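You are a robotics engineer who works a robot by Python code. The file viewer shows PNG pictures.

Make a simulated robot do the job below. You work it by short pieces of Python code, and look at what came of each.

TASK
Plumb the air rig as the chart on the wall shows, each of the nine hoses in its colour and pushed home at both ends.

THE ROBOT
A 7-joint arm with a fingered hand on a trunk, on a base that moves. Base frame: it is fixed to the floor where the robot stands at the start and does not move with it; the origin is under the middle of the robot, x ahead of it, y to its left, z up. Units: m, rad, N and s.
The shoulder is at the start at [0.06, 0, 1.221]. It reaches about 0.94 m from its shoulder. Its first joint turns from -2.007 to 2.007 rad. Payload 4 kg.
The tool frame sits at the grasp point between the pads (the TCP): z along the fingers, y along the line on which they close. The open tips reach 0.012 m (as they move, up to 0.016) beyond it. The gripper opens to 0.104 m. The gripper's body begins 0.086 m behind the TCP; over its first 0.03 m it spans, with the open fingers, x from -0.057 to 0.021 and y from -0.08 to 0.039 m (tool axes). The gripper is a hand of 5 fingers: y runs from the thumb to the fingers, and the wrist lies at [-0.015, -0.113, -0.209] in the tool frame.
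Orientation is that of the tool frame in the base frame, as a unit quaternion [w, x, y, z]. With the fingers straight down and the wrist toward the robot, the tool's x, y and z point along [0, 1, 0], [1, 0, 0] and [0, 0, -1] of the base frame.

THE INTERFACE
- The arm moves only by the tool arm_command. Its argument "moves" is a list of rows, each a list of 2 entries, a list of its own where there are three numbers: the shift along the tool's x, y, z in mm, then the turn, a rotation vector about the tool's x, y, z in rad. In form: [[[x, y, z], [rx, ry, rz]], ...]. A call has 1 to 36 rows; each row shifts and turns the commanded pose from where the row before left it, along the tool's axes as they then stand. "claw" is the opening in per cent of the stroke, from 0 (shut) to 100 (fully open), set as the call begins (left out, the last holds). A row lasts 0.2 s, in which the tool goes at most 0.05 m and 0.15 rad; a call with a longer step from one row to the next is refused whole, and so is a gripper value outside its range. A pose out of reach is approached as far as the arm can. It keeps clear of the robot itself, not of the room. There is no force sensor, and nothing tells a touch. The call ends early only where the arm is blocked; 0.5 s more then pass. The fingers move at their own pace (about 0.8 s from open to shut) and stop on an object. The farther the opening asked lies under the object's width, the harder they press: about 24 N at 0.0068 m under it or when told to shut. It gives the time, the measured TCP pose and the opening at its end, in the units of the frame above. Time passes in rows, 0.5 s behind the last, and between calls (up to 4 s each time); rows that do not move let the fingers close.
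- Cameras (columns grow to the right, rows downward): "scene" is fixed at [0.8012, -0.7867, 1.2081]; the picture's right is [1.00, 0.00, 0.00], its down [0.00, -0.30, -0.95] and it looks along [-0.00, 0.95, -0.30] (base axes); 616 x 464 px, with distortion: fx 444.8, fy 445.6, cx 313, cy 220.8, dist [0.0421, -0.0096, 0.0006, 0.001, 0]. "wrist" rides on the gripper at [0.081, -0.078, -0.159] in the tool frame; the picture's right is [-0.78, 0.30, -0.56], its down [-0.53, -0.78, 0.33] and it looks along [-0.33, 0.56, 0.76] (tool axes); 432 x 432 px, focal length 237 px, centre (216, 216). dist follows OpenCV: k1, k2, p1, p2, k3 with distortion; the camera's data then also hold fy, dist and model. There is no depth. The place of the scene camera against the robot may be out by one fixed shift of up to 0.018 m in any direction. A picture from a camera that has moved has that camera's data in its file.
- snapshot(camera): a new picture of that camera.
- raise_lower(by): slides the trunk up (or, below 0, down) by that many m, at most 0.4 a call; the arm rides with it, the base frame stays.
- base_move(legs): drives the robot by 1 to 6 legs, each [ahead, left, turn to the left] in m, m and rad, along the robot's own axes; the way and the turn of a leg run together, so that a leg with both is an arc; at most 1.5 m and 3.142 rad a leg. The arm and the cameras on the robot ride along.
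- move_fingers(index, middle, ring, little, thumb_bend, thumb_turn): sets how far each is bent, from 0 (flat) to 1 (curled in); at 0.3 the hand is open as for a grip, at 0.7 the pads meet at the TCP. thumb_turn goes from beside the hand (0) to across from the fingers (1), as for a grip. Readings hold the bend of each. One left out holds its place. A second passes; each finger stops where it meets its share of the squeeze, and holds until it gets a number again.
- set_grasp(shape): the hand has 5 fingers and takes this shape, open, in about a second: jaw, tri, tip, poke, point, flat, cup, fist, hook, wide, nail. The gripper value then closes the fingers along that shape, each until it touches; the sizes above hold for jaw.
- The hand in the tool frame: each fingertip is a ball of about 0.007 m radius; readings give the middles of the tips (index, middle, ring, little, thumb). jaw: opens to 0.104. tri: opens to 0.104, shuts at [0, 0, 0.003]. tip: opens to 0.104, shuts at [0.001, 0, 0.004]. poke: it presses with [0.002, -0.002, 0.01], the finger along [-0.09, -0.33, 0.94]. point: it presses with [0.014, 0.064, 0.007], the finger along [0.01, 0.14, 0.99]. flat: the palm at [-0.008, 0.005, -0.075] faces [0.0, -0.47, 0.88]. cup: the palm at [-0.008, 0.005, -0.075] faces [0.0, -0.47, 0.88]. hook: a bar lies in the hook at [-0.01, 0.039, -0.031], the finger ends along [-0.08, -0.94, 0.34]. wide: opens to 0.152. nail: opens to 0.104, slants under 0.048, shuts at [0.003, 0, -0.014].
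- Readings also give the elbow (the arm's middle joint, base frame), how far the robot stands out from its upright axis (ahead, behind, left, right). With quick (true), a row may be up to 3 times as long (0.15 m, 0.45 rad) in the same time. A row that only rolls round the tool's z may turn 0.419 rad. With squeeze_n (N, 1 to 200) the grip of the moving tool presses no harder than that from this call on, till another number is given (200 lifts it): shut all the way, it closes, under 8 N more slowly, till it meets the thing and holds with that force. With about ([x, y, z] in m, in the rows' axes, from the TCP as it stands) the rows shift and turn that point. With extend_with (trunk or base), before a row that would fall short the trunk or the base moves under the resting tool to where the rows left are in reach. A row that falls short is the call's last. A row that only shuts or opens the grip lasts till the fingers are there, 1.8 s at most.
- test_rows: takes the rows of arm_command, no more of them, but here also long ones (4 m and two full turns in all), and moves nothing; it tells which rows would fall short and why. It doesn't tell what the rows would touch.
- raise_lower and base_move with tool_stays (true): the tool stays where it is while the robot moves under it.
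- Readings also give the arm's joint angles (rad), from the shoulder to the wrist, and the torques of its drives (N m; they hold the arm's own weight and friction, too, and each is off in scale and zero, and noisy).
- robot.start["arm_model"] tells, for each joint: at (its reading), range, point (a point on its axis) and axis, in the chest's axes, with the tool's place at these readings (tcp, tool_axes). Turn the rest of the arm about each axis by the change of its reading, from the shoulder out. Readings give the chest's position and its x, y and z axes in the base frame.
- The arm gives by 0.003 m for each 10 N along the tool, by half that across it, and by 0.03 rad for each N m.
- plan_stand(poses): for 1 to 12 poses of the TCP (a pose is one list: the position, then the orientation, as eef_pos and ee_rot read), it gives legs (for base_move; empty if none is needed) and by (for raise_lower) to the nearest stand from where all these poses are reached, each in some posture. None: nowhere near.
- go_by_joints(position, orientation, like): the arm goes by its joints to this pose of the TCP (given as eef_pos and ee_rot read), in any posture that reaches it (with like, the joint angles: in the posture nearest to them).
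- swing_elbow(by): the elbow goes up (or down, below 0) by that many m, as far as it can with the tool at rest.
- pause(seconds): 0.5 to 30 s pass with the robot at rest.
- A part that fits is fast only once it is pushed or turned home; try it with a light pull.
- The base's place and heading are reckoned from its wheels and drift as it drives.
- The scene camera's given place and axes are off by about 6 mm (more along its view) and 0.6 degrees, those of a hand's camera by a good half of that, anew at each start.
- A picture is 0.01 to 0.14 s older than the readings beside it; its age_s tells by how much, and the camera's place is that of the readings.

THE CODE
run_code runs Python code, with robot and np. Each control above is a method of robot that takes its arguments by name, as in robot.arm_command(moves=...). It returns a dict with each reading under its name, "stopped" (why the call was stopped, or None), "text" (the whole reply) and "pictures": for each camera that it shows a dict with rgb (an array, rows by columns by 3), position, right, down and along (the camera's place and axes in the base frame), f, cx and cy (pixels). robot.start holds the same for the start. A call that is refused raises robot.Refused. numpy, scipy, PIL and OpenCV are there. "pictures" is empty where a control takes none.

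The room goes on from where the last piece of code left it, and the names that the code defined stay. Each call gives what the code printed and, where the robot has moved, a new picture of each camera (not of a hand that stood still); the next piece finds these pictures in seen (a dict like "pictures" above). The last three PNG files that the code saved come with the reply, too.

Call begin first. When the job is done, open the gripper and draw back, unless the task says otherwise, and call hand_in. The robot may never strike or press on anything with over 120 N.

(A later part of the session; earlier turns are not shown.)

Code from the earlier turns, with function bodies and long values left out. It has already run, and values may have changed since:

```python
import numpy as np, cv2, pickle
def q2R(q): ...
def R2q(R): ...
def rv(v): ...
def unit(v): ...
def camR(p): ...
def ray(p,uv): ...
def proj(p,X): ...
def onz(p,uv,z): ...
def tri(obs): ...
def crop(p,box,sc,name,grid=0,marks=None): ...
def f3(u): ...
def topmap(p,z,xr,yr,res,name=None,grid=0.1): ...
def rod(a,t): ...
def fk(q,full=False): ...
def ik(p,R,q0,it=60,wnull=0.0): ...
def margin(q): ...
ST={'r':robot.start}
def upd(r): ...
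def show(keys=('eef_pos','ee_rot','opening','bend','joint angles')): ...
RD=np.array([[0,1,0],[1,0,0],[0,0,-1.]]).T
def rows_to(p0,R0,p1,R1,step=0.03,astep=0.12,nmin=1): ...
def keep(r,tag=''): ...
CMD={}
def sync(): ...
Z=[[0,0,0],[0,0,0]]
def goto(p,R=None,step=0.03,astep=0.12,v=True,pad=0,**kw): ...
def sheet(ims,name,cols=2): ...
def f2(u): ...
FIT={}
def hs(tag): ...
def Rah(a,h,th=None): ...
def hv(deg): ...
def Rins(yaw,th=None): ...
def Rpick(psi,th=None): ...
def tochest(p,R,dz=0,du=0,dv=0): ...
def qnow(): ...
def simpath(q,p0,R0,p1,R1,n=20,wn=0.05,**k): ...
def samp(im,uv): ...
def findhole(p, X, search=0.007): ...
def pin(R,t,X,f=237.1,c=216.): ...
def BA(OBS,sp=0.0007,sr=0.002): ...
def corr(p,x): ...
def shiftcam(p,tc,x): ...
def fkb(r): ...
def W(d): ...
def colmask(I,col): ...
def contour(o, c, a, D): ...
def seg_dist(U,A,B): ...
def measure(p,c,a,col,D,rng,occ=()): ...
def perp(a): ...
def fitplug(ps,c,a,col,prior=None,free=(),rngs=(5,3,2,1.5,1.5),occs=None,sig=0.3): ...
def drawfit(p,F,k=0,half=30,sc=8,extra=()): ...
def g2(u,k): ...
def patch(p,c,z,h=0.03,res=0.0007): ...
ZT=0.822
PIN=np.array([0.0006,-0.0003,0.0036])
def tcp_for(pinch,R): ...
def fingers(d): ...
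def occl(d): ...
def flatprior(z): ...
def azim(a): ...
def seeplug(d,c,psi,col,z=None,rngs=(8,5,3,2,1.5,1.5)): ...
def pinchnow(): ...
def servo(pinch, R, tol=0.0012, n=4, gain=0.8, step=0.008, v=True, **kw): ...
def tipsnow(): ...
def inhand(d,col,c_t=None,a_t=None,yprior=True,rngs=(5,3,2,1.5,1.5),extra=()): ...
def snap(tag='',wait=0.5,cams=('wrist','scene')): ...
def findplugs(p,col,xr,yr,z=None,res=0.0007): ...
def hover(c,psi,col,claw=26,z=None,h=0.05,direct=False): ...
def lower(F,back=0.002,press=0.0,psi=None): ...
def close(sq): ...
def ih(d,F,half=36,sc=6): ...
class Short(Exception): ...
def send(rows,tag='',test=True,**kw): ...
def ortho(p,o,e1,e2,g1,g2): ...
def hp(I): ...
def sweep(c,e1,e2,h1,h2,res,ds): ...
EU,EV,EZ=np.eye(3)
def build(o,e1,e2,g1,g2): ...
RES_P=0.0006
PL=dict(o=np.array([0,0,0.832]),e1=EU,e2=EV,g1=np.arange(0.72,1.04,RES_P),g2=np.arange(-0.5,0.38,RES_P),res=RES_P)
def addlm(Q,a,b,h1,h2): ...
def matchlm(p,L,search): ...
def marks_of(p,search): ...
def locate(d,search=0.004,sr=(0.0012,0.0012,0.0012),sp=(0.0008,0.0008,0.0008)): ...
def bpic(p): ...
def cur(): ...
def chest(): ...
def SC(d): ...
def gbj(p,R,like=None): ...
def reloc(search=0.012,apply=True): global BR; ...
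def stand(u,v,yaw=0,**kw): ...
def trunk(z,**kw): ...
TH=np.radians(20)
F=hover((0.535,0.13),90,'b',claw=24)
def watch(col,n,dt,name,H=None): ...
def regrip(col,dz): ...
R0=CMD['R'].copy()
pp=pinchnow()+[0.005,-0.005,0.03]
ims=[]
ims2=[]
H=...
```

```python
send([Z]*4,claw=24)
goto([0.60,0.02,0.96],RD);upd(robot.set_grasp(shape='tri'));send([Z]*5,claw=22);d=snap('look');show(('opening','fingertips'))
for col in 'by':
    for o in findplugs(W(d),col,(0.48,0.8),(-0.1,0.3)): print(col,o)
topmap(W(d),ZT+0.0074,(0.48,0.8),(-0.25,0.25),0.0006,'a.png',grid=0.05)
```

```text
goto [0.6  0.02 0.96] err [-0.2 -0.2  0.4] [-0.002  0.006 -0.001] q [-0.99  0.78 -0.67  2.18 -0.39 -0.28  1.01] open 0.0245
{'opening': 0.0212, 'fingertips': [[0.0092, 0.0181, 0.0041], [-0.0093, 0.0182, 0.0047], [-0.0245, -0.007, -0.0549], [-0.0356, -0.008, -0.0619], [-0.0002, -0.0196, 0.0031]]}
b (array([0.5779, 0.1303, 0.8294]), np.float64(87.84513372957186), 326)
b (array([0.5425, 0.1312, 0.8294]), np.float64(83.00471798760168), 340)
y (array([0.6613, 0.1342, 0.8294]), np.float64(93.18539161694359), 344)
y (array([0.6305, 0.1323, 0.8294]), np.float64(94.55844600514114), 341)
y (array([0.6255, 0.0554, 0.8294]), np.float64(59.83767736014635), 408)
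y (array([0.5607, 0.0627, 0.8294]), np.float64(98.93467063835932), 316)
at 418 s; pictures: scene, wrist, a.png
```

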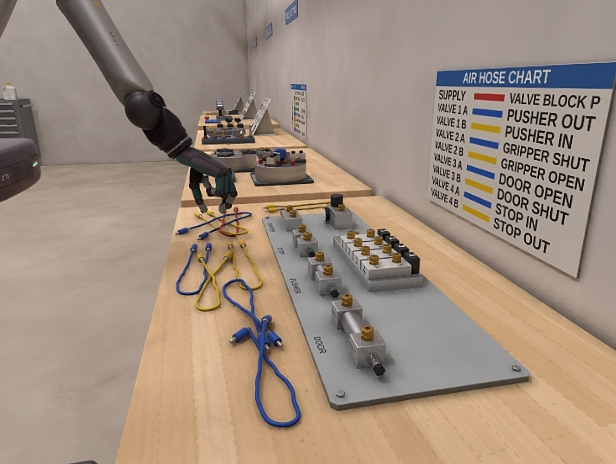

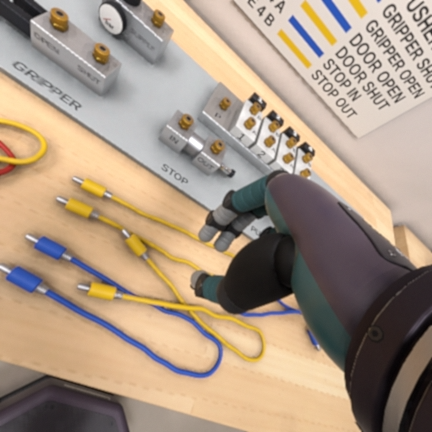

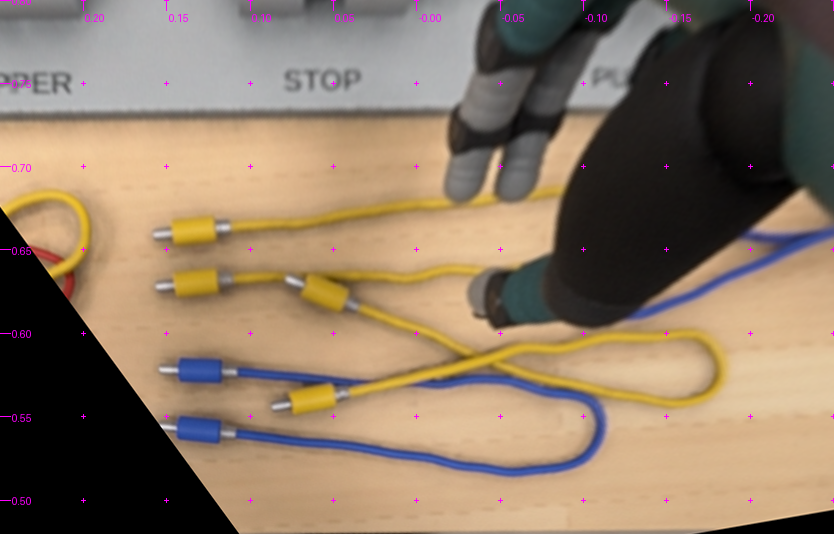

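```python
TH=np.radians(0);PIN=np.array([0.0,-0.0004,0.0036])
lib19=r'''
def pads(d):
    t=np.array(d['r']['fingertips']);return ((t[0]+t[1])/2 if d['r']['shape'] in('tri','jaw') else t[0]),t[4]
def inhand(d,col,c_t=None,a_t=None,rngs=(5,3,2,1.5,1.5),extra=(),v=True):
    P,R=d['tool'];t=np.array(d['r']['fingertips']);mid=sum(pads(d))/2
    c_t=mid if c_t is None else c_t;a_t=np.array([np.cos(TH),0,np.sin(TH)]) if a_t is None else a_t
    def prior(c,a):
        ct=R.T@(c-P);at=R.T@a;q=ct+at*np.dot(mid-ct,at);h=unit(np.cross(at,[0,1,0]))
        return np.array([(q-mid)[1]/0.001,np.dot(q-mid,h)/0.003,at[1]/0.1,np.dot(at,np.cross(a_t,[0,1,0]))/0.3])
    F=fitplug([W(d)]+list(extra),P+R@c_t,R@a_t,col,prior=prior,rngs=rngs,occs=[occl(d)[1:]]+[occl(d)]*len(extra))
    F['ct']=R.T@(F['c']-P);F['at']=R.T@F['a'];at=F['at'];h=unit(np.cross(at,[0,1,0]));o=F['ct']-mid
    F['th']=np.arctan2(at[2],at[0])
    if v: print('inhand: along %.1f side %.1f y %.1f | theta %.1f ay %.1f'%(np.dot(o,at)*1e3,np.dot(o,h)*1e3,o[1]*1e3,np.degrees(F['th']),np.degrees(np.arcsin(at[1]))),F['n'],'cost %.2f'%F['cost'],'tips',(t[[0,1,4]]*1000).round(1).tolist())
    return F
'''
open('lib19.py','w').write(lib19); exec(lib19)
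F=hover((0.5425,0.1312),84,'b',claw=22,direct=True)
F2=lower(F,back=0.0,press=0.001)
close(10);goto(CMD['p']+[0,0,0.012],step=0.004)
H=watch('b',6,2,'a.png')
```

```text
goto [0.5392 0.0963 0.883 ] err [-0.2 -1.1  0.7] [ 0.     0.    -0.002] q [-1.36  1.08 -0.67  2.12  0.04 -0.23  1.15] open 0.0212
plug [0.5417 0.1309 0.8293] psi 83.8 az 0.03 [29] cost 0.25
servo [0.5417 0.1309 0.8374] err [-0.9  0.2 -0.6] [0.    0.    0.004] tries 0 open 0.0212
plug [0.5424 0.1317 0.8291] psi 82.6 az -0.01 [23] cost 0.19
tips z 0.0079 0.0086 mid-g [-2.5  4.5  0.9]
closed 0.0105 [0.0092, 0.0113, 0.004] [0.0002, -0.0133, 0.0028]
goto [0.5424 0.1314 0.8441] err [-1.2 -0.3  0.3] [-0.001  0.002  0.001] q [-1.4   1.22 -0.64  1.99  0.13 -0.18  1.18] open 0.0105
2 0.0098 inhand: along 0.1 side 1.3 y 0.1 | theta -1.4 ay -0.9 [18] cost 0.13 tips [[9.2, 11.3, 4.0], [-9.4, 12.4, 2.7], [0.2, -13.3, 2.8]]
4 0.0098 inhand: along 0.2 side 1.3 y 0.1 | theta -2.2 ay -1.4 [18] cost 0.11 tips [[9.2, 11.3, 4.0], [-9.4, 12.4, 2.7], [0.2, -13.3, 2.8]]
6 0.0098 inhand: along -0.1 side 1.6 y 0.2 | theta -3.8 ay -2.0 [18] cost 0.14 tips [[9.2, 11.3, 4.0], [-9.4, 12.4, 2.7], [0.2, -13.3, 2.8]]
8 0.0098 inhand: along 0.2 side 1.3 y -0.0 | theta -1.5 ay -0.9 [18] cost 0.12 tips [[9.2, 11.3, 4.0], [-9.4, 12.4, 2.7], [0.2, -13.3, 2.8]]
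10 0.0106 inhand: along 0.6 side 1.4 y 0.2 | theta -3.0 ay -2.1 [18] cost 0.11 tips [[9.2, 11.3, 4.0], [-9.4, 12.4, 2.7], [-1.3, -13.2, 2.9]]
12 0.0106 inhand: along 0.6 side 1.4 y 0.1 | theta -3.6 ay -2.1 [18] cost 0.10 tips [[9.2, 11.3, 4.0], [-9.4, 12.4, 2.7], [-1.3, -13.2, 2.9]]
at 440 s; pictures: scene, wrist, a.png
```

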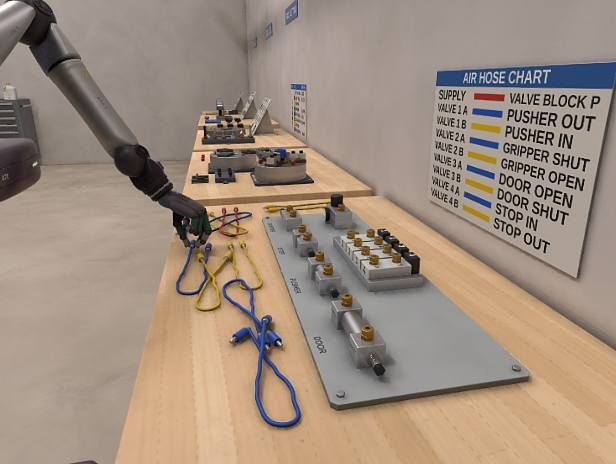

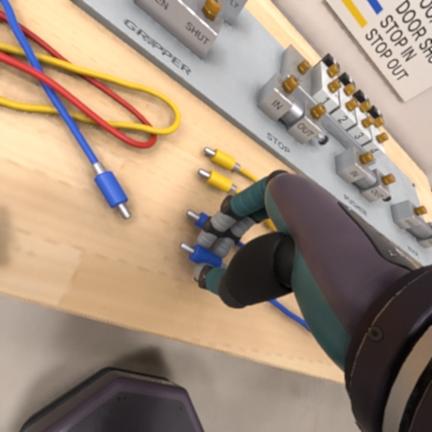

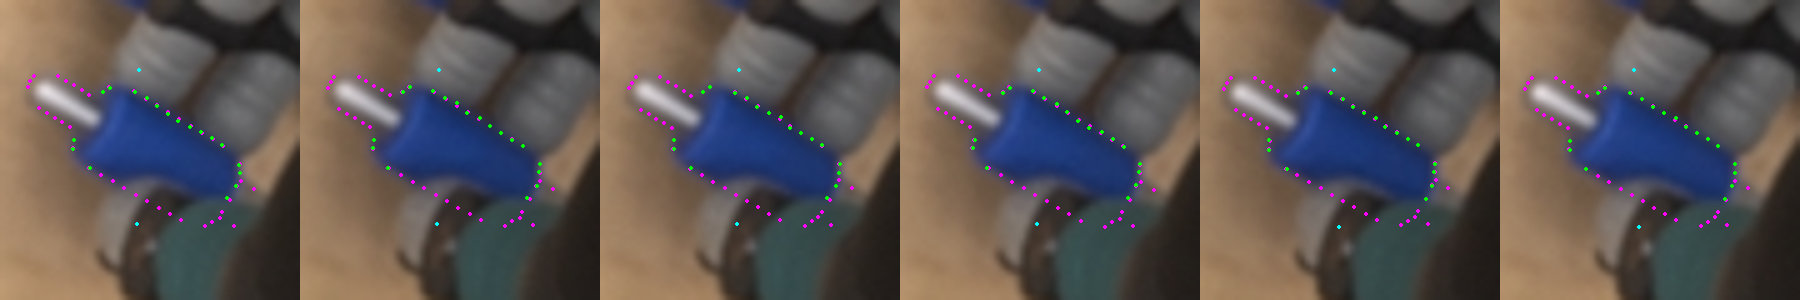

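```python
R0=CMD['R'].copy();pp=pinchnow();ims=[];ims2=[]
for ang in [0,20,40,55,70,80,90]:
    ph=np.radians(ang);z=max(0.87,0.87+0.081*np.sin(ph)-0.159*np.cos(ph))
    R=R0@rv([0,-ph,0]);goto(tcp_for([pp[0]+0.005,pp[1]-0.03*ang/90,z],R),R,step=0.01,astep=0.06,v=False)
    d=snap('pitch4');print(ang,d['r']['opening'],end=' ');H=inhand(d,'b',H['ct'],H['at']);ims.append(ih(d,H,30,6));p=SC(d);ims2.append(crop(p,(155,150,265,310),4,None))
    if ST['r']['opening']<0.002: break
sheet(ims,'a.png',4);sheet(ims2,'b.png',4);show()
```

```text
0 0.0107 inhand: along 0.5 side 1.2 y 0.0 | theta -6.8 ay -3.3 [14] cost 0.20 tips [[9.2, 11.3, 4.0], [-9.4, 12.4, 2.7], [-1.3, -13.2, 2.9]]
20 0.0098 inhand: along 0.4 side 1.3 y -0.5 | theta -5.7 ay -2.4 [18] cost 0.23 tips [[8.9, 12.0, 4.5], [-9.4, 12.4, 2.7], [-0.5, -12.7, 3.3]]
40 0.0098 inhand: along 0.1 side 2.0 y -0.3 | theta -2.6 ay 0.5 [17] cost 0.32 tips [[8.9, 12.0, 4.5], [-9.4, 12.4, 2.7], [-0.5, -12.7, 3.3]]
55 0.0091 inhand: along -0.3 side 2.7 y 0.4 | theta -11.2 ay -2.4 [17] cost 0.40 tips [[10.0, 11.7, 3.0], [-9.9, 10.5, 3.1], [-0.5, -12.7, 3.3]]
70 0.0103 inhand: along 0.5 side 1.8 y -0.1 | theta -7.1 ay -1.5 [17] cost 0.34 tips [[7.2, 10.9, 4.7], [-8.9, 11.8, 2.3], [-0.5, -12.7, 3.3]]
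80 0.0103 inhand: along 0.4 side 2.1 y -0.1 | theta -7.4 ay -0.8 [18] cost 0.22 tips [[7.2, 10.9, 4.7], [-8.9, 11.8, 2.3], [-0.5, -12.7, 3.3]]
90 0.0103 inhand: along 0.5 side 1.9 y -0.2 | theta -7.8 ay -0.6 [16] cost 0.31 tips [[7.2, 10.9, 4.7], [-8.9, 11.8, 2.3], [-0.5, -12.7, 3.3]]
{'eef_pos': [0.5097, 0.2174, 0.9496], 'ee_rot': [0.525, 0.472, 0.528, -0.472], 'opening': 0.0103, 'bend': [0.67, 0.67, 1.0, 1.0, 0.66, 1.0], 'joint angles': [-1.513, 1.634, -0.817, 1.218, -0.353, 1.435, 0.733]}
at 453 s; pictures: scene, wrist, a.png, b.png
```

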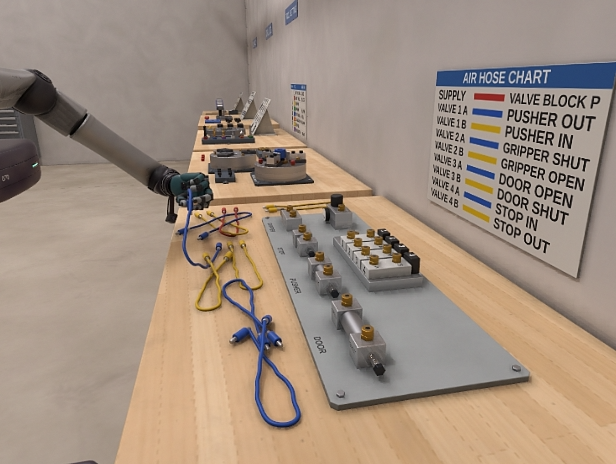

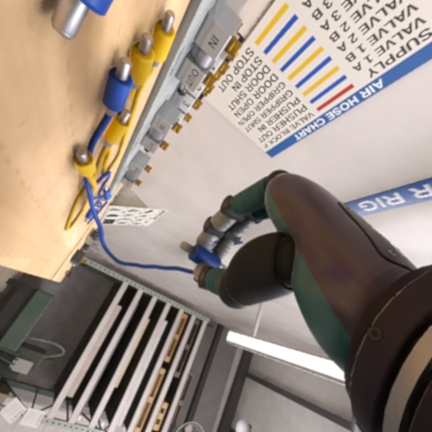

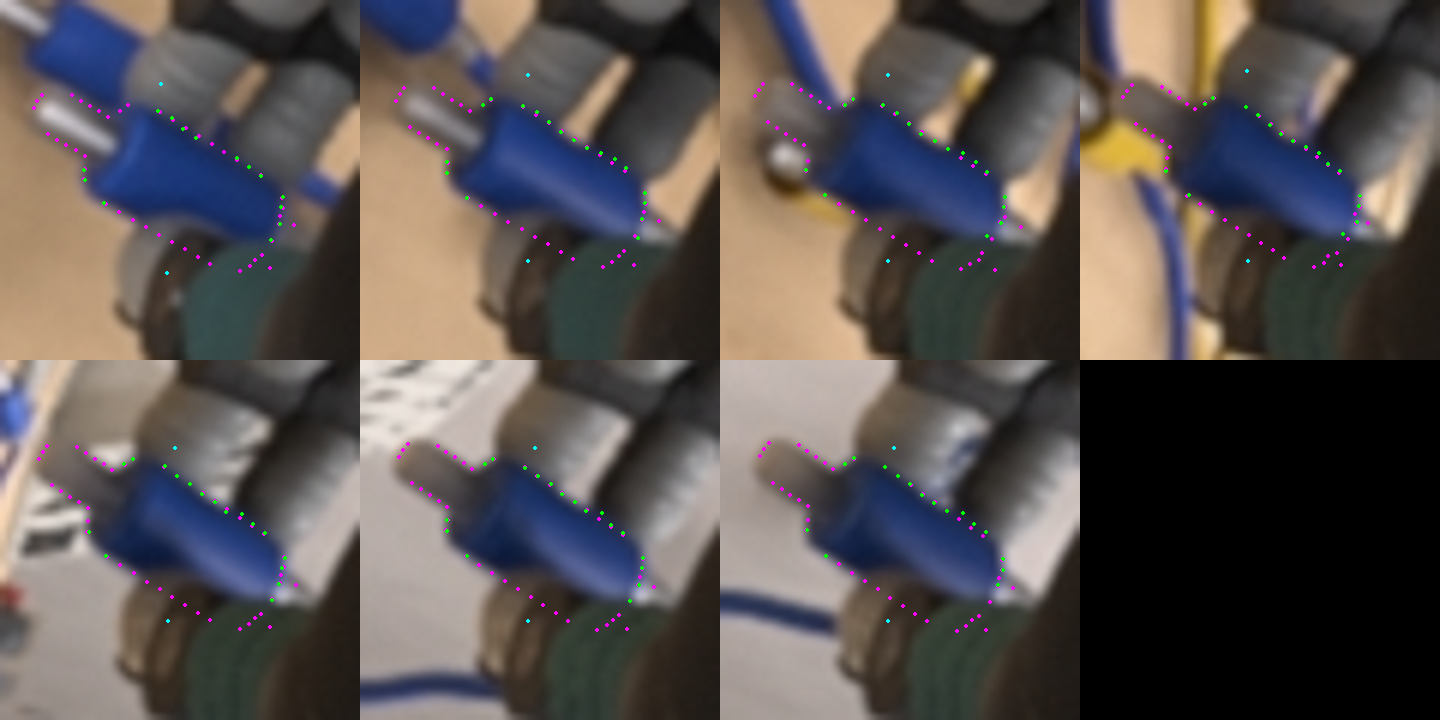

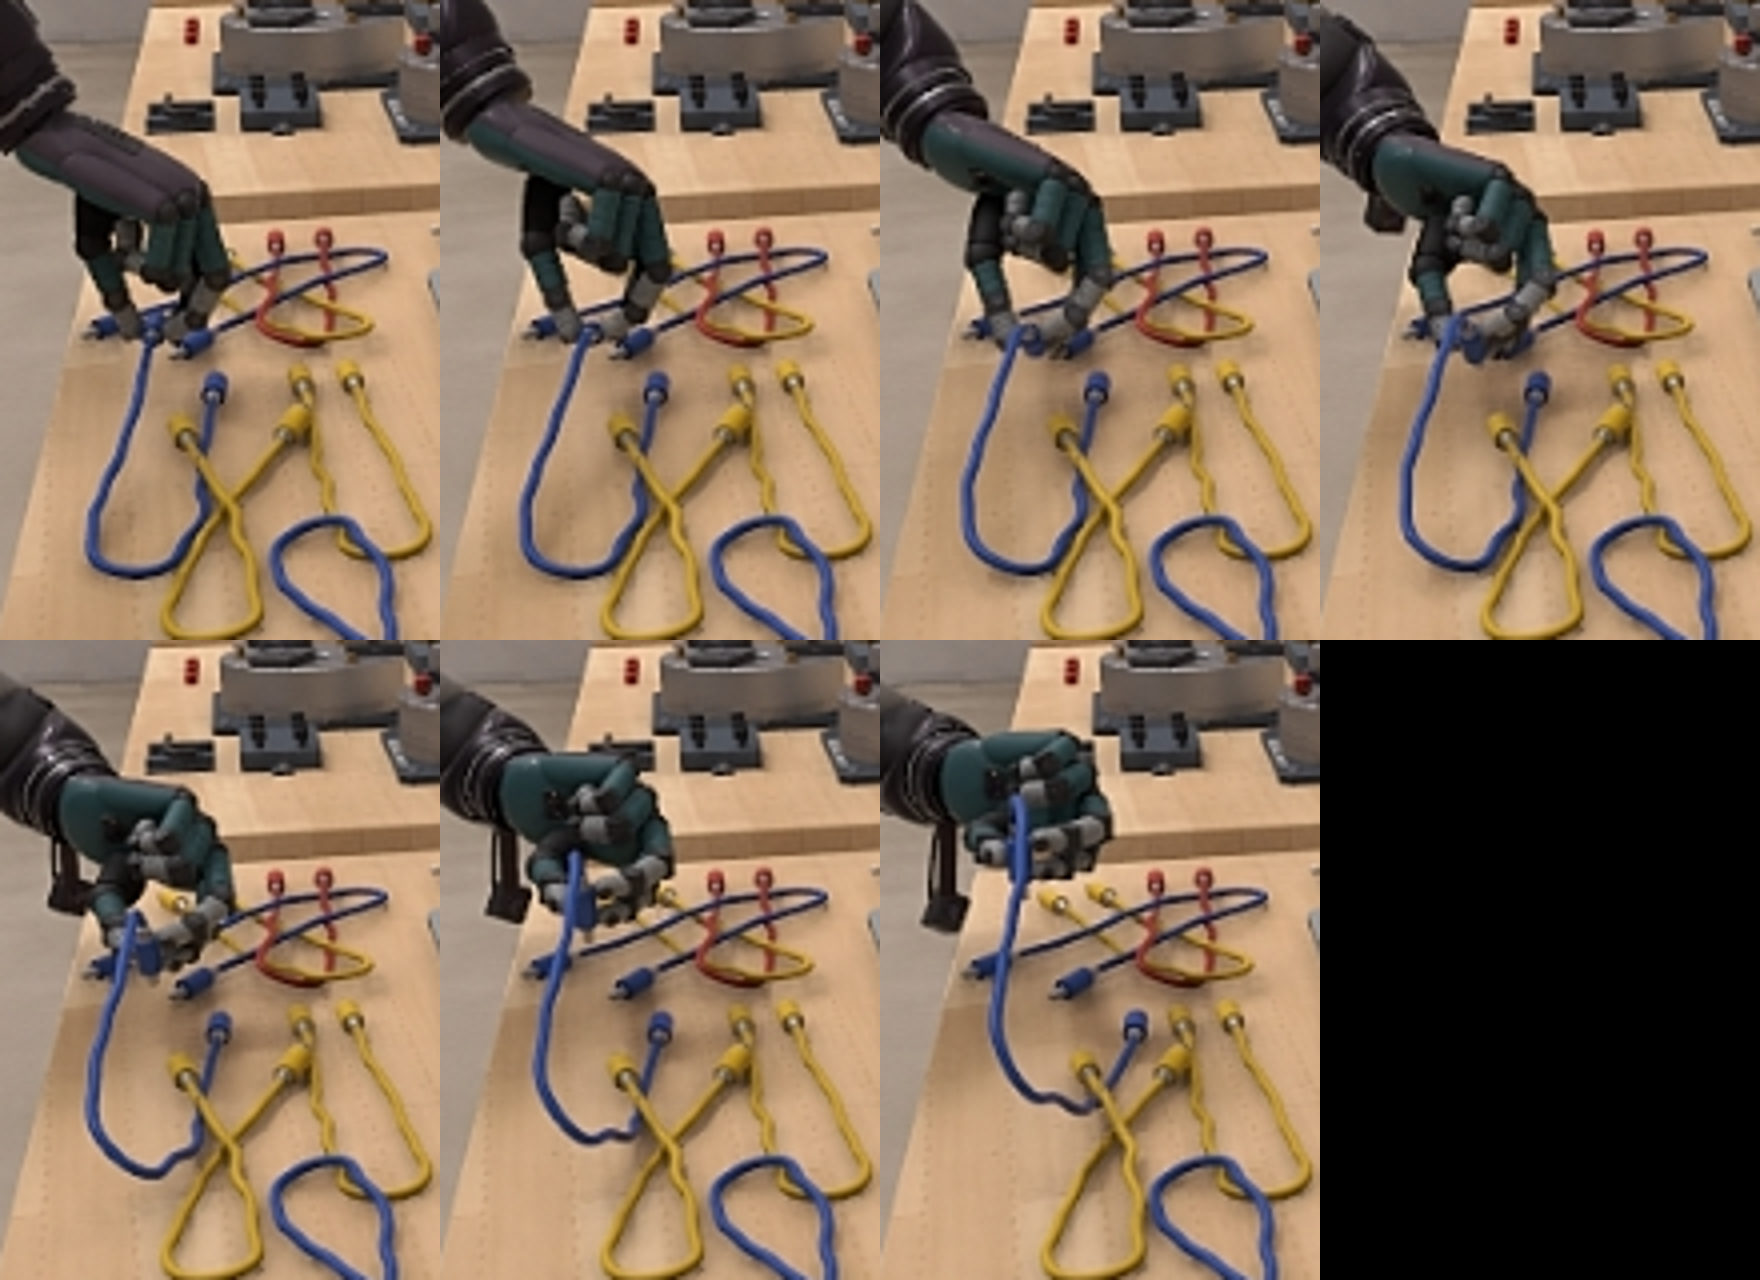

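```python
goto(tcp_for([0.60,0.10,0.91],R0),R0,step=0.01,astep=0.07)
d=snap();H=inhand(d,'b',H['ct'],H['at'])
# plate's front edge
Ii=PL['I'];pts=[]
for v in [0.3,0.15,0.0,-0.25,-0.42]:
    j=int((v+0.5)/RES_P);pr=Ii[:60,j-10:j+10].mean(1);g=np.gradient(pr);k=g.argmax();pts.append((v,PL['g1'][k]))
print(pts)
q0=qnow();p0,R0c=cur();c0=chest()[0]
for us,vs,zs in [(0.25,-0.12,1.23),(0.28,-0.12,1.23),(0.28,-0.2,1.23),(0.28,-0.12,1.33),(0.28,-0.05,1.33),(0.32,-0.12,1.33)]:
    k=dict(du=us-c0[0],dv=vs-c0[1],dz=zs-c0[2]);q,e=ik(*tochest(p0,R0c,**k),q0,wnull=0.05);print(us,vs,zs,q.round(2))
    Ra=Rpick(170,np.radians(38));pa=np.array([0.715,0.15,0.84]);q,e,m=simpath(q,p0,R0c,pa,Ra,**k);print('   piv',q.round(2),round(e,3),round(m,2))
    q,e,m=simpath(q,pa,Ra,FIT['Sin']+[0,0,0.015],Rins(-15,np.radians(38)),**k);print('   ins',q.round(2),round(e,3),round(m,2))
```

```text
goto [0.6004 0.1    0.9136] err [-2.3 -1.6  0.7] [-0.002  0.003 -0.001] q [-1.2   0.98 -0.66  2.   -0.02 -0.12  1.03] open 0.0085
inhand: along 0.5 side 2.5 y -0.2 | theta -8.5 ay -0.4 [17] cost 0.30 tips [[8.8, 12.0, 3.3], [-9.6, 11.3, 2.7], [-0.5, -12.7, 3.3]]
[(0.3, np.float64(0.7314000000000008)), (0.15, np.float64(0.7326000000000009)), (0.0, np.float64(0.733800000000001)), (-0.25, np.float64(0.7356000000000011)), (-0.42, np.float64(0.7362000000000012))]
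0.25 -0.12 1.23 [-1.58  1.01 -0.71  2.26  0.21 -0.18  1.11]
   piv [-0.42  1.43 -0.29  1.14 -1.88 -1.3   1.47] 0.0 0.39
   ins [-0.96  1.26 -0.58  1.94 -0.08 -1.   -0.49] 0.0 0.72
0.28 -0.12 1.23 [-1.69  1.01 -0.71  2.31  0.28 -0.17  1.12]
   piv [-0.45  1.39 -0.27  1.27 -1.86 -1.25  1.4 ] 0.0 0.34
   ins [-0.99  1.24 -0.54  2.02 -0.02 -1.05 -0.54] 0.0 0.64
0.28 -0.2 1.23 [-1.81  1.07 -0.78  2.1   0.26  0.08  1.24]
   piv [-0.5   1.41 -0.15  1.15 -1.91 -1.15  1.56] 0.0 0.23
   ins [-1.22  1.28 -0.62  1.89  0.11 -0.83 -0.44] 0.0 0.74
0.28 -0.12 1.33 [-1.6   1.33 -0.54  2.15  0.4  -0.32  1.18]
   piv [-0.48  1.68 -0.37  1.01 -1.69 -1.29  1.38] 0.0 0.47
   ins [-0.97  1.53 -0.48  1.81  0.12 -1.11 -0.55] 0.0 0.78
0.28 -0.05 1.33 [-1.42  1.36 -0.47  2.28  0.34 -0.59  1.15]
   piv [-0.41  1.69 -0.46  1.08 -1.68 -1.37  1.26] 0.0 0.38
   ins [-0.71  1.51 -0.41  1.87 -0.05 -1.26 -0.67] 0.0 0.7
0.32 -0.12 1.33 [-1.73  1.33 -0.5   2.2   0.53 -0.31  1.18]
   piv [-0.52  1.63 -0.34  1.19 -1.66 -1.24  1.26] 0.0 0.37
   ins [-1.    1.52 -0.41  1.9   0.18 -1.18 -0.61] 0.0 0.74
at 459 s; pictures: scene, wrist
```

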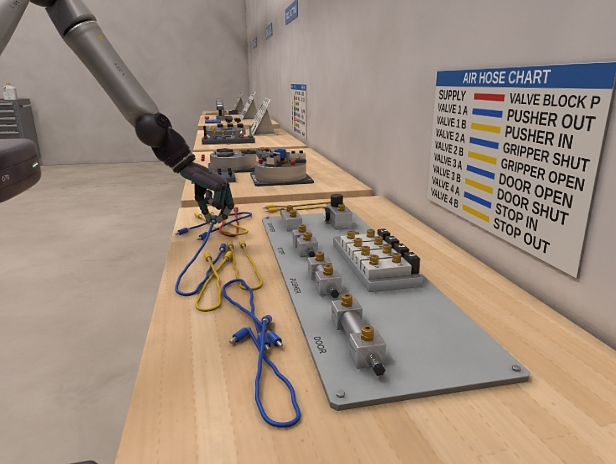

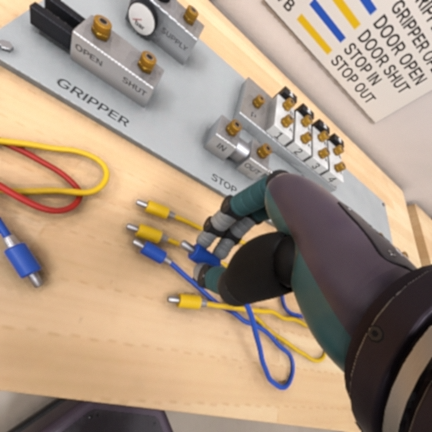

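```python
goto(CMD['p']+[0.07,0.03,0.0],step=0.01,v=False)
stand(0.26,-0.10,tool_stays=True);print(ST['r']['opening'])
def edge_u(v): return 0.7337-0.0072*v
PHI=np.radians(38);psi=172
def pivpose(E,psi,al,phi=None,ct=None):
    R=Rpick(psi,PHI if phi is None else phi);c=E+0.022*(np.cos(al)*hv(psi)+np.sin(al)*EZ)
    return c-R@ct,R
E=np.array([edge_u(0.16)+0.0045,0.16,0.832+0.003])
p,R=pivpose(E+[0,0,0.03],psi,PHI-H['th'],ct=H['ct']);goto(p,R,step=0.01,astep=0.07)
d=snap('piv');x,n,pw=locate(d,0.008,sp=(0.003,0.003,0.001));print((x*1000).round(1),n);H=inhand(d,'b',H['ct'],H['at'])
sheet([ih(d,H,50,7),crop(d['scene'],(190,170,320,270),7,None)],'a.png')
```

```text
stand [ 0.2617 -0.1014  1.2201] tool [0.6706 0.1276 0.9143]
0.0
goto [0.7258 0.1623 0.885 ] err [ 2.   0.5 -1.2] [ 0.002 -0.003 -0.001] q [-0.27  1.27 -0.03  1.24 -2.18 -1.2   1.55] open 0.0
[ 0.4 -0.  -1.2 -2.2  0.1  0.1] 2
inhand: along 0.6 side 0.0 y -0.0 | theta -8.5 ay -0.0 [0] cost 0.00 tips [[9.3, 4.0, 4.6], [-9.3, 4.9, 3.4], [-0.9, -2.6, 3.7]]
at 472 s; pictures: scene, wrist, a.png
```

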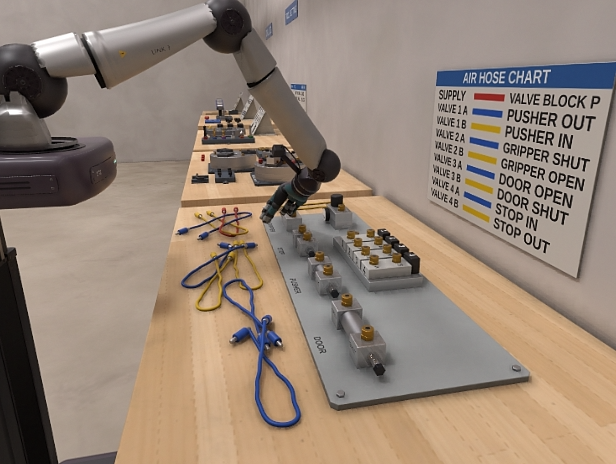

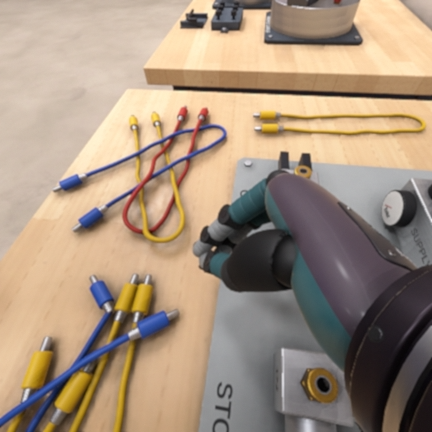

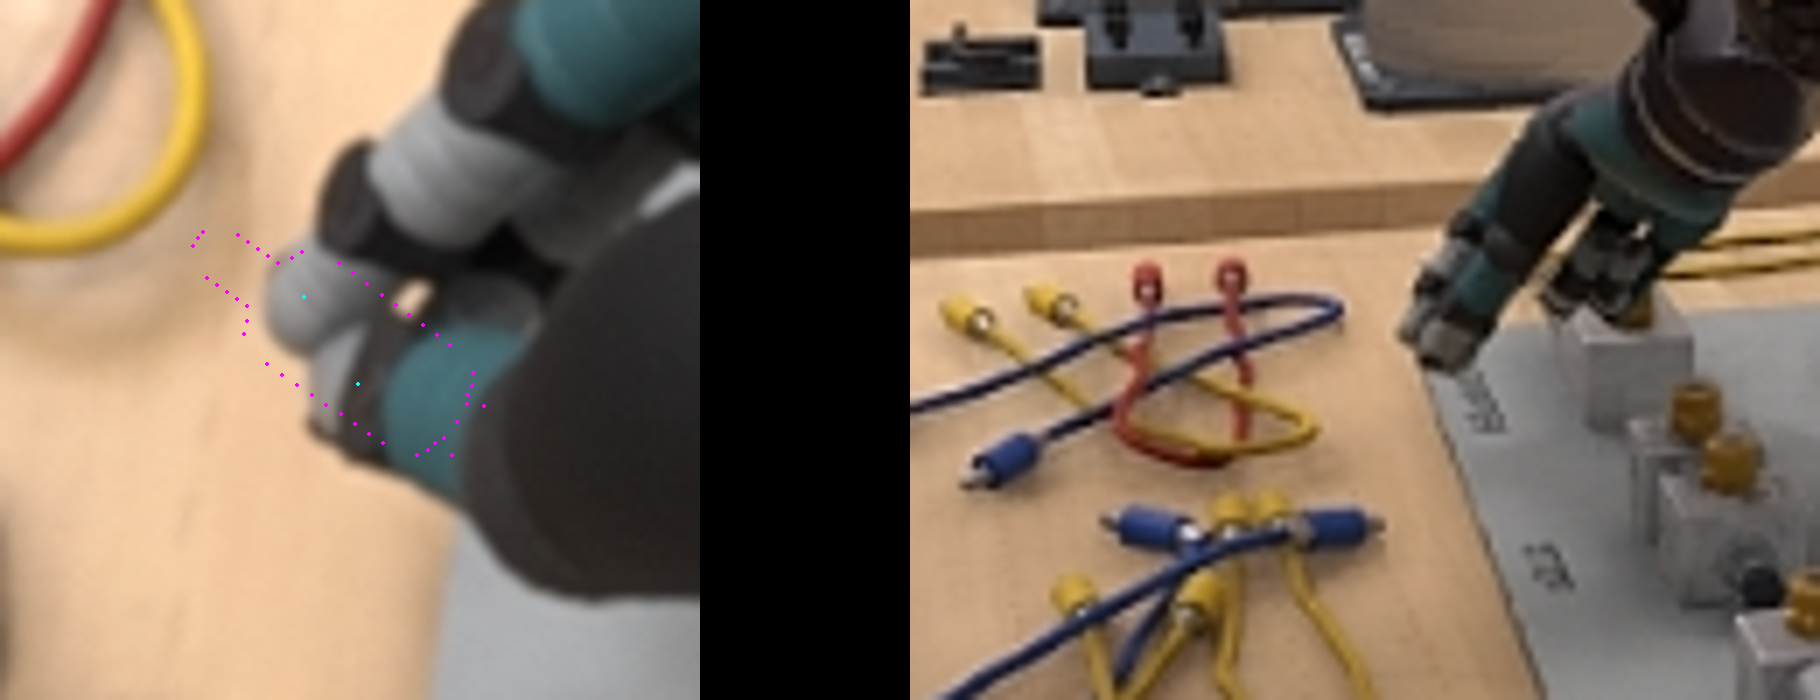

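```python
send([Z]*4,claw=26)
goto([0.66,0.05,0.97],RD);upd(robot.set_grasp(shape='nail'));send([Z]*8,claw=24);d=reloc();show(('opening','fingertips','bend'))
for col in 'by':
    for o in findplugs(W(d),col,(0.48,0.8),(-0.1,0.3)): print(col,o)
topmap(W(d),ZT+0.0074,(0.48,0.8),(-0.2,0.35),0.0005,'a.png',grid=0.05)
```

```text
goto [0.66 0.05 0.97] err [ 1.6  0.1 -1.7] [-0.002 -0.004 -0.005] q [-1.16  0.67 -0.65  2.36  0.09 -0.3   0.63] open 0.0256
reloc [-0.7  0.3 -3.2 -0.6 -1.7 -0.8] 18 res 0.06
{'opening': 0.0252, 'fingertips': [[0.0032, 0.0185, -0.0141], [-0.0094, -0.0048, -0.0465], [-0.0245, -0.0073, -0.0558], [-0.0362, -0.0076, -0.0607], [0.0022, -0.0208, -0.0157]], 'bend': [0.71, 0.93, 0.95, 0.96, 0.5, 1.0]}
b (array([0.6812, 0.1164, 0.8294]), np.float64(40.96464885422982), 324)
b (array([ 0.6583, -0.0487,  0.8294]), np.float64(-122.4507023187046), 394)
b (array([0.6183, 0.1338, 0.8294]), np.float64(138.25148086510876), 324)
y (array([0.6527, 0.135 , 0.8294]), np.float64(8.79848620460315), 739)
y (array([0.6337, 0.0557, 0.8294]), np.float64(62.04782866919373), 415)
y (array([0.5914, 0.065 , 0.8294]), np.float64(-80.95670843673511), 348)
at 482 s; pictures: scene, wrist, a.png
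```

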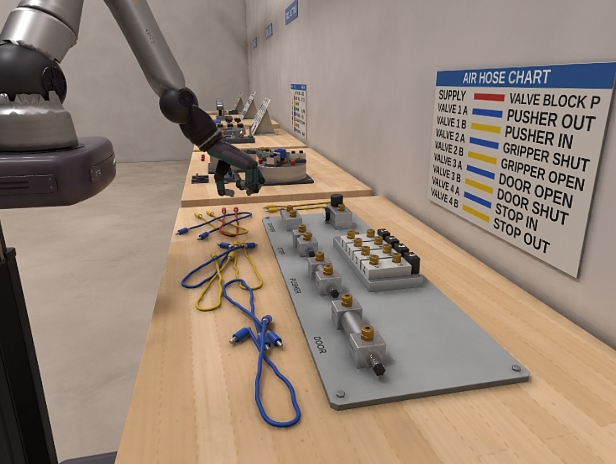

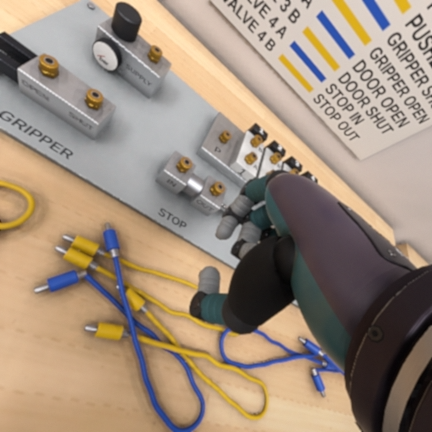

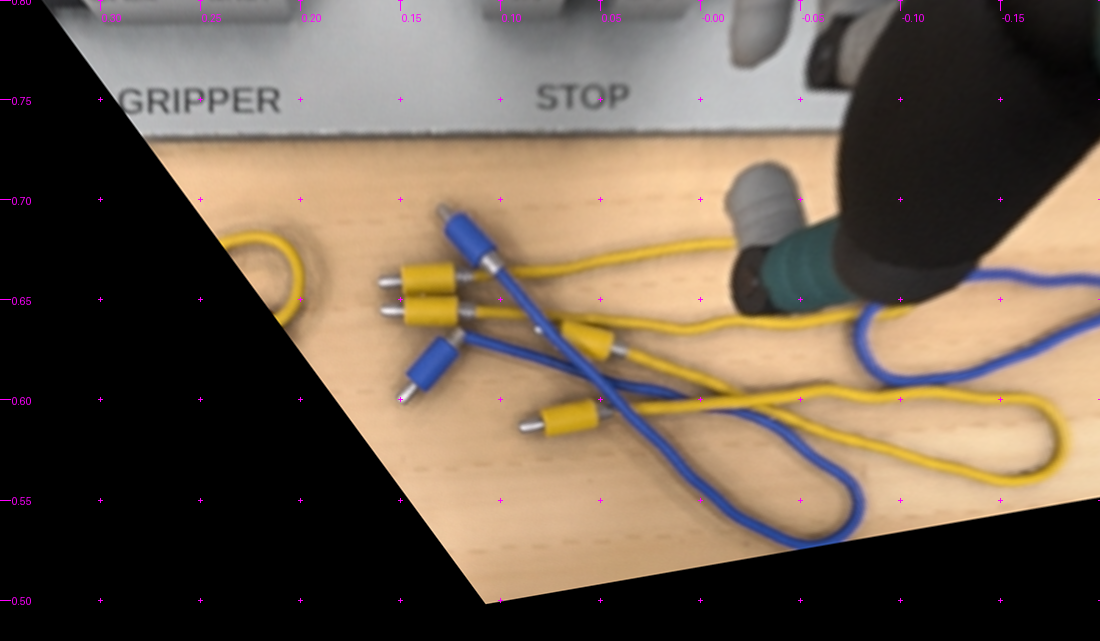

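```python
stand(0.16,0.03)
goto([0.56,0.15,0.97],RD);d=reloc()
o=findplugs(W(d),'b',(0.47,0.62),(0.18,0.34));print(o)
c,ps_,_=min(o,key=lambda a:np.linalg.norm(a[0][:2]-[0.565,0.235]));F=seeplug(d,c,ps_,'b')
c=F['c'].copy();psi=azim(F['a'])+180;TH=0;PIN=np.array([0.0027,-0.0007,-0.0146]);R=Rpick(psi)
goto(tcp_for(c+[0,0,0.05],R),R,v=False);servo(c+[0,0,0.01],R,n=2)
d=snap();F=fitplug([W(d)],c,F['a'],'b',prior=flatprior(c[2]));print(F['c'],F['n'])
for z in [0.010,0.008,0.0065,0.005]:
    goto(CMD['p']*[1,1,0]+[0,0,tcp_for([0,0,ZT+z],R)[2]],step=0.003,v=False);i,t=tipsnow();print(z,round(i[2]-ZT,4),round(t[2]-ZT,4),round(pinchnow()[2]-ZT,4),ST['r']['fingertips'][0],ST['r']['fingertips'][4])
d=snap();p=SC(d);u=proj(p,c)
sheet([ih(d,F,45,8),crop(p,(u[0]-30,u[1]-40,u[0]+30,u[1]+20),12,None)],'a.png')
```

```text
stand [0.1627 0.0292 1.2199] tool [0.5593 0.1813 0.9685]
goto [0.56 0.15 0.97] err [-1.2  2.   0.2] [-0.    -0.003  0.002] q [-1.03  0.64 -0.62  2.41 -0.   -0.36  0.61] open 0.0252
reloc [-1.1 -1.6 -2.   2.3 -1.8  1.3] 16 res 0.07
[(array([0.5605, 0.2218, 0.8294]), np.float64(-125.22293120350943), 325), (array([0.5035, 0.2754, 0.8294]), np.float64(-134.88846169534267), 337)]
plug [0.5603 0.2217 0.8293] psi -126.9 az -0.00 [29] cost 0.16
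servo [0.5603 0.2217 0.8393] err [ 0.6 -0.8 -0.6] [-0.003 -0.003  0.005] tries 1 open 0.0252
[0.5644 0.2194 0.8293] [25]
0.01 0.0086 0.01 0.009 [0.0032, 0.0185, -0.0141] [0.0022, -0.0208, -0.0157]
0.008 0.0067 0.0081 0.0071 [0.0032, 0.0185, -0.0141] [0.0022, -0.0208, -0.0157]
0.0065 0.006 0.0074 0.0064 [0.0032, 0.0185, -0.0141] [0.0022, -0.0208, -0.0157]
0.005 0.0058 0.0072 0.0062 [0.0032, 0.0185, -0.0141] [0.0022, -0.0208, -0.0157]
at 494 s; pictures: scene, wrist, a.png
```

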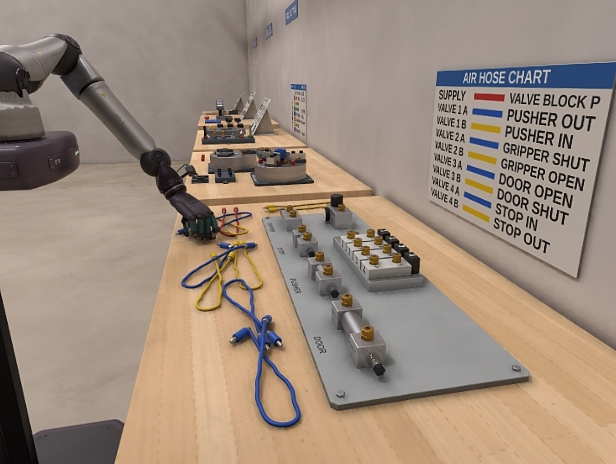

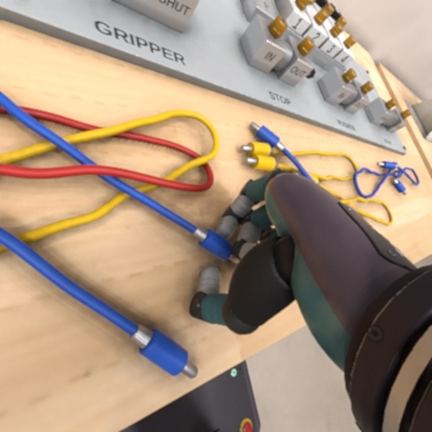

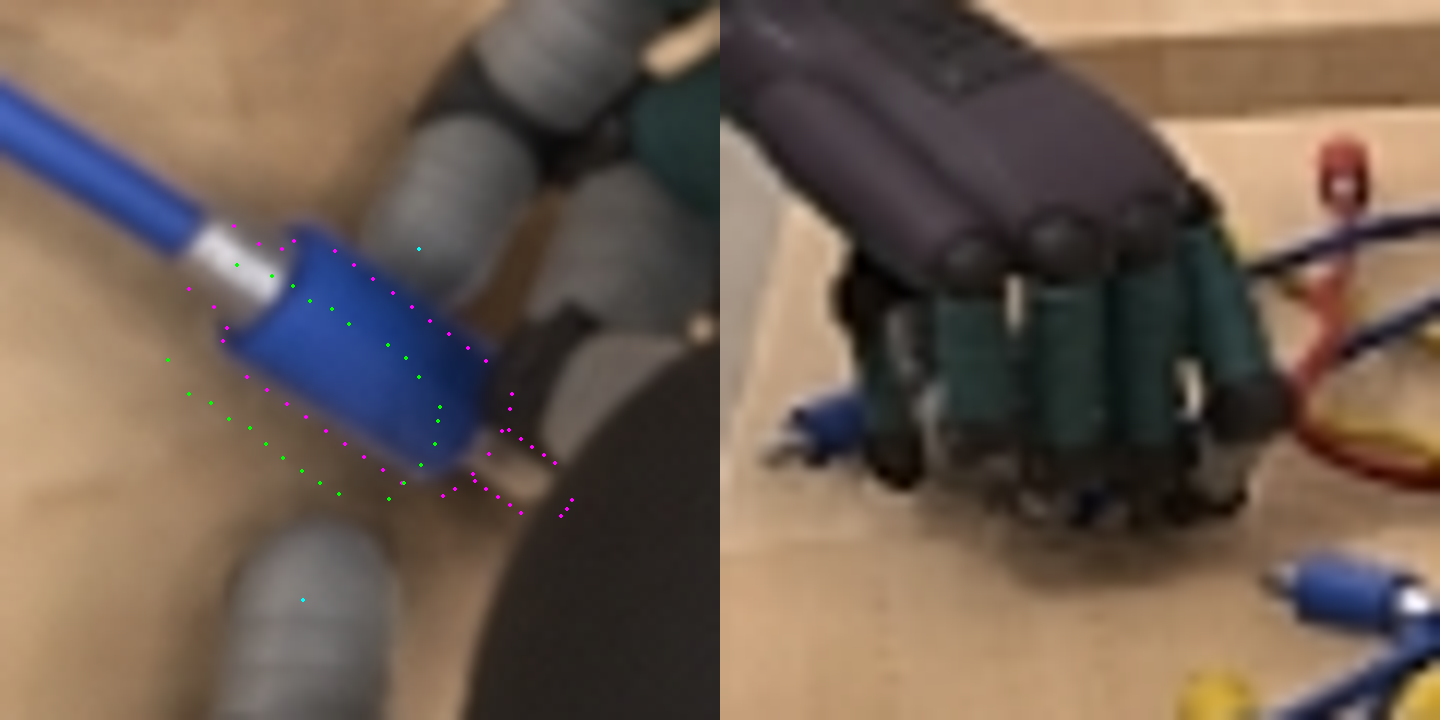

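```python
goto(CMD['p']+[0,0,0.001],v=False)
close(5);d1=snap()
goto(CMD['p']+[0,0,0.016],step=0.004);show(('opening','fingertips'))
d=snap();H=inhand(d,'b',a_t=np.array([-1.,0,0]))
p=SC(d);u=proj(p,pinchnow())
sheet([ih(d1,H,45,7),ih(d,H,45,7),crop(p,(u[0]-30,u[1]-40,u[0]+30,u[1]+20),10,None)],'a.png',3)
```

```text
closed 0.0108 [0.0039, 0.0116, -0.0134] [0.0025, -0.0142, -0.0158]
goto [0.5583 0.2163 0.8294] err [ 1.   0.7 -1.4] [-0.004 -0.001 -0.005] q [-1.52  1.35 -0.76  1.97  0.78  0.18  1.09] open 0.01
{'opening': 0.01, 'fingertips': [[0.0039, 0.0114, -0.0124], [-0.0079, -0.0027, -0.0556], [-0.0248, -0.0064, -0.0639], [-0.0366, -0.0058, -0.0691], [0.0034, -0.0145, -0.0155]]}
inhand: along -2.6 side 1.4 y 0.7 | theta 175.5 ay 0.1 [16] cost 0.23 tips [[3.4, 10.8, -14.3], [-7.9, -2.7, -55.6], [3.4, -14.5, -15.5]]
at 499 s; pictures: scene, wrist, a.png
```

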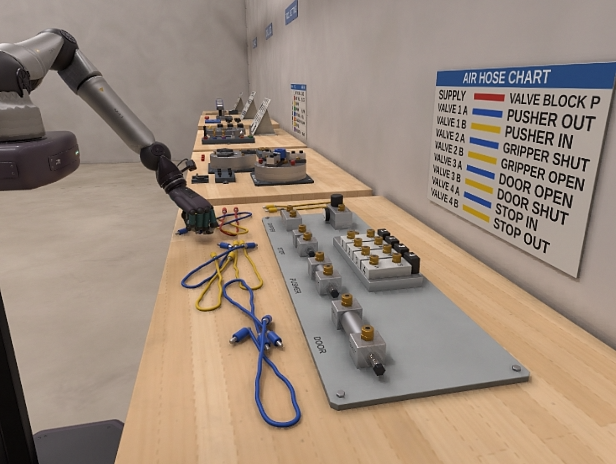

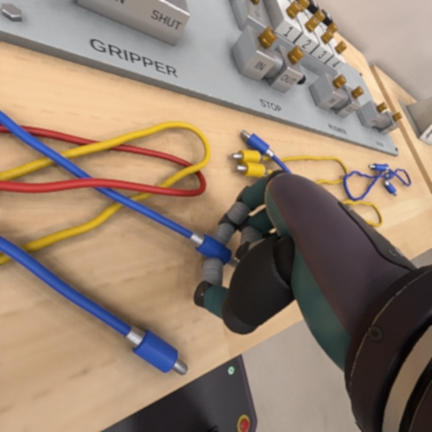

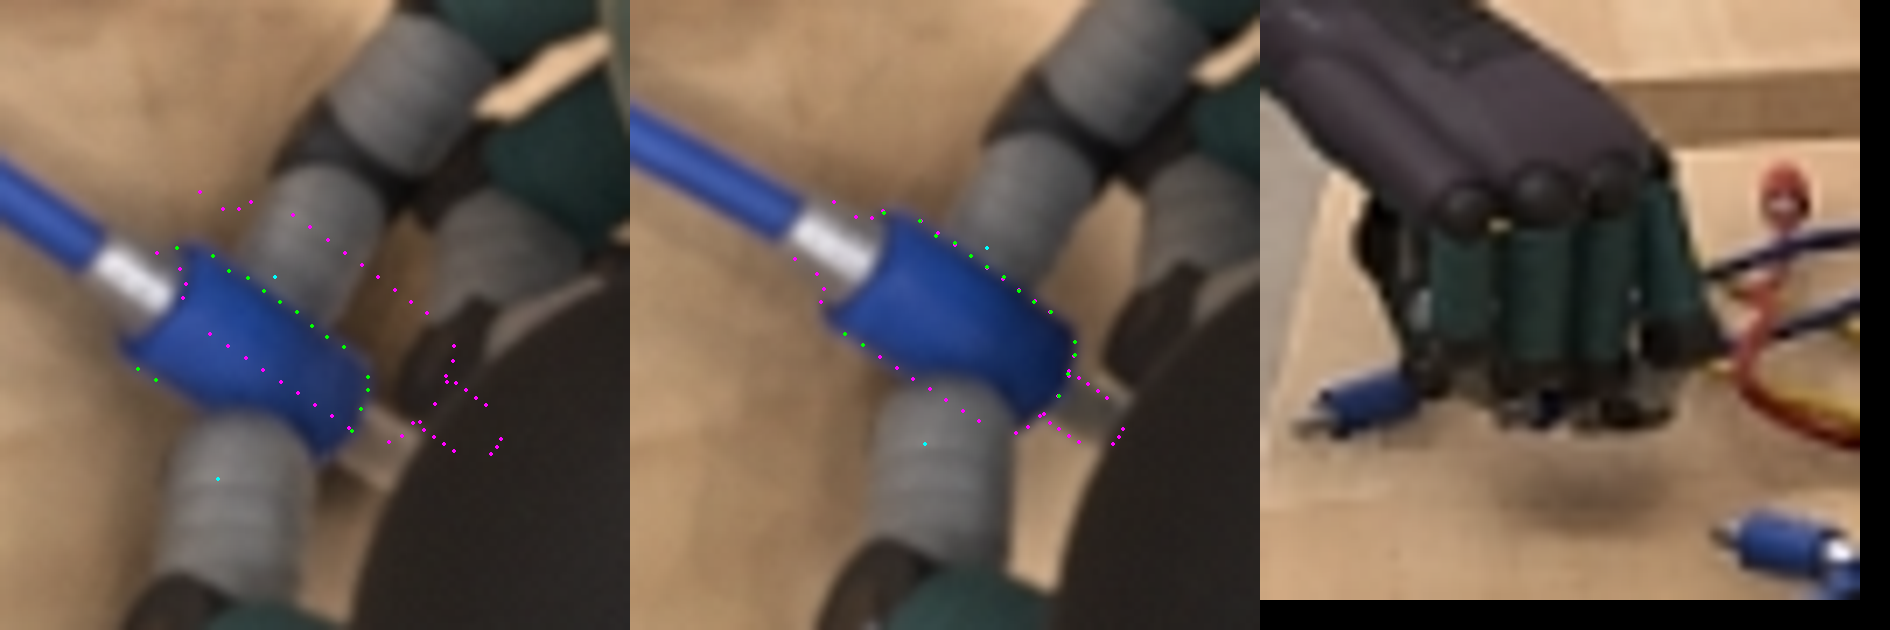

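```python
send([Z]*4,claw=0,squeeze_n=10)
R0=CMD['R'].copy();pp=pinchnow();ims=[];ims2=[]
for ang in [0,20,40,60,30,0,40,60,0]:
    ph=np.radians(ang);R=R0@rv([0,ph,0]);goto(tcp_for([pp[0],pp[1],0.855+0.025*ang/60],R),R,step=0.01,astep=0.08,v=False)
    d=snap('pitch5');print(ang,d['r']['opening'],end=' ');H=inhand(d,'b',H['ct'],H['at']);ims.append(ih(d,H,32,6))
    if ST['r']['opening']<0.003: break
sheet(ims,'a.png',5)
```

```text
0 0.0095 inhand: along -2.8 side 0.9 y 0.2 | theta 177.5 ay 4.4 [17] cost 0.26 tips [[3.1, 9.5, -14.6], [-8.3, -1.8, -59.3], [2.1, -13.3, -14.5]]
20 0.0092 inhand: along -2.5 side 1.4 y -0.1 | theta -177.0 ay 4.3 [17] cost 0.27 tips [[3.1, 10.9, -13.2], [-8.3, -1.8, -59.3], [2.1, -13.3, -14.5]]
40 0.0092 inhand: along -2.5 side 1.5 y -0.2 | theta -169.2 ay 2.0 [19] cost 0.34 tips [[3.1, 10.9, -13.2], [-8.3, -1.8, -59.3], [2.1, -13.3, -14.5]]
60 0.0092 inhand: along -2.4 side 1.4 y -0.1 | theta -170.1 ay 3.1 [17] cost 0.34 tips [[3.1, 10.9, -13.2], [-8.3, -1.8, -59.3], [2.1, -13.3, -14.5]]
30 0.0086 inhand: along -2.6 side 1.6 y 0.8 | theta -171.7 ay -0.6 [19] cost 0.38 tips [[2.5, 10.4, -13.3], [-8.3, -1.8, -59.3], [3.1, -13.1, -15.7]]
0 0.0094 inhand: along -2.1 side 1.3 y 0.3 | theta -173.8 ay 1.1 [17] cost 0.21 tips [[4.3, 11.1, -14.4], [-8.3, -1.8, -59.3], [3.2, -14.3, -14.8]]
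40 0.0094 inhand: along -2.0 side 1.4 y 0.1 | theta -170.3 ay 3.4 [20] cost 0.32 tips [[4.3, 11.1, -14.4], [-8.3, -1.8, -59.3], [3.2, -14.3, -14.8]]
60 0.0094 inhand: along -2.0 side 1.7 y -0.2 | theta -170.0 ay 4.7 [20] cost 0.26 tips [[4.3, 11.1, -14.4], [-8.3, -1.8, -59.3], [3.2, -14.3, -14.8]]
0 0.0095 inhand: along -1.7 side 1.1 y 0.3 | theta -170.2 ay 1.3 [19] cost 0.21 tips [[4.3, 11.1, -14.4], [-8.3, -1.8, -59.3], [3.2, -14.3, -14.8]]
at 528 s; pictures: scene, wrist, a.png
```

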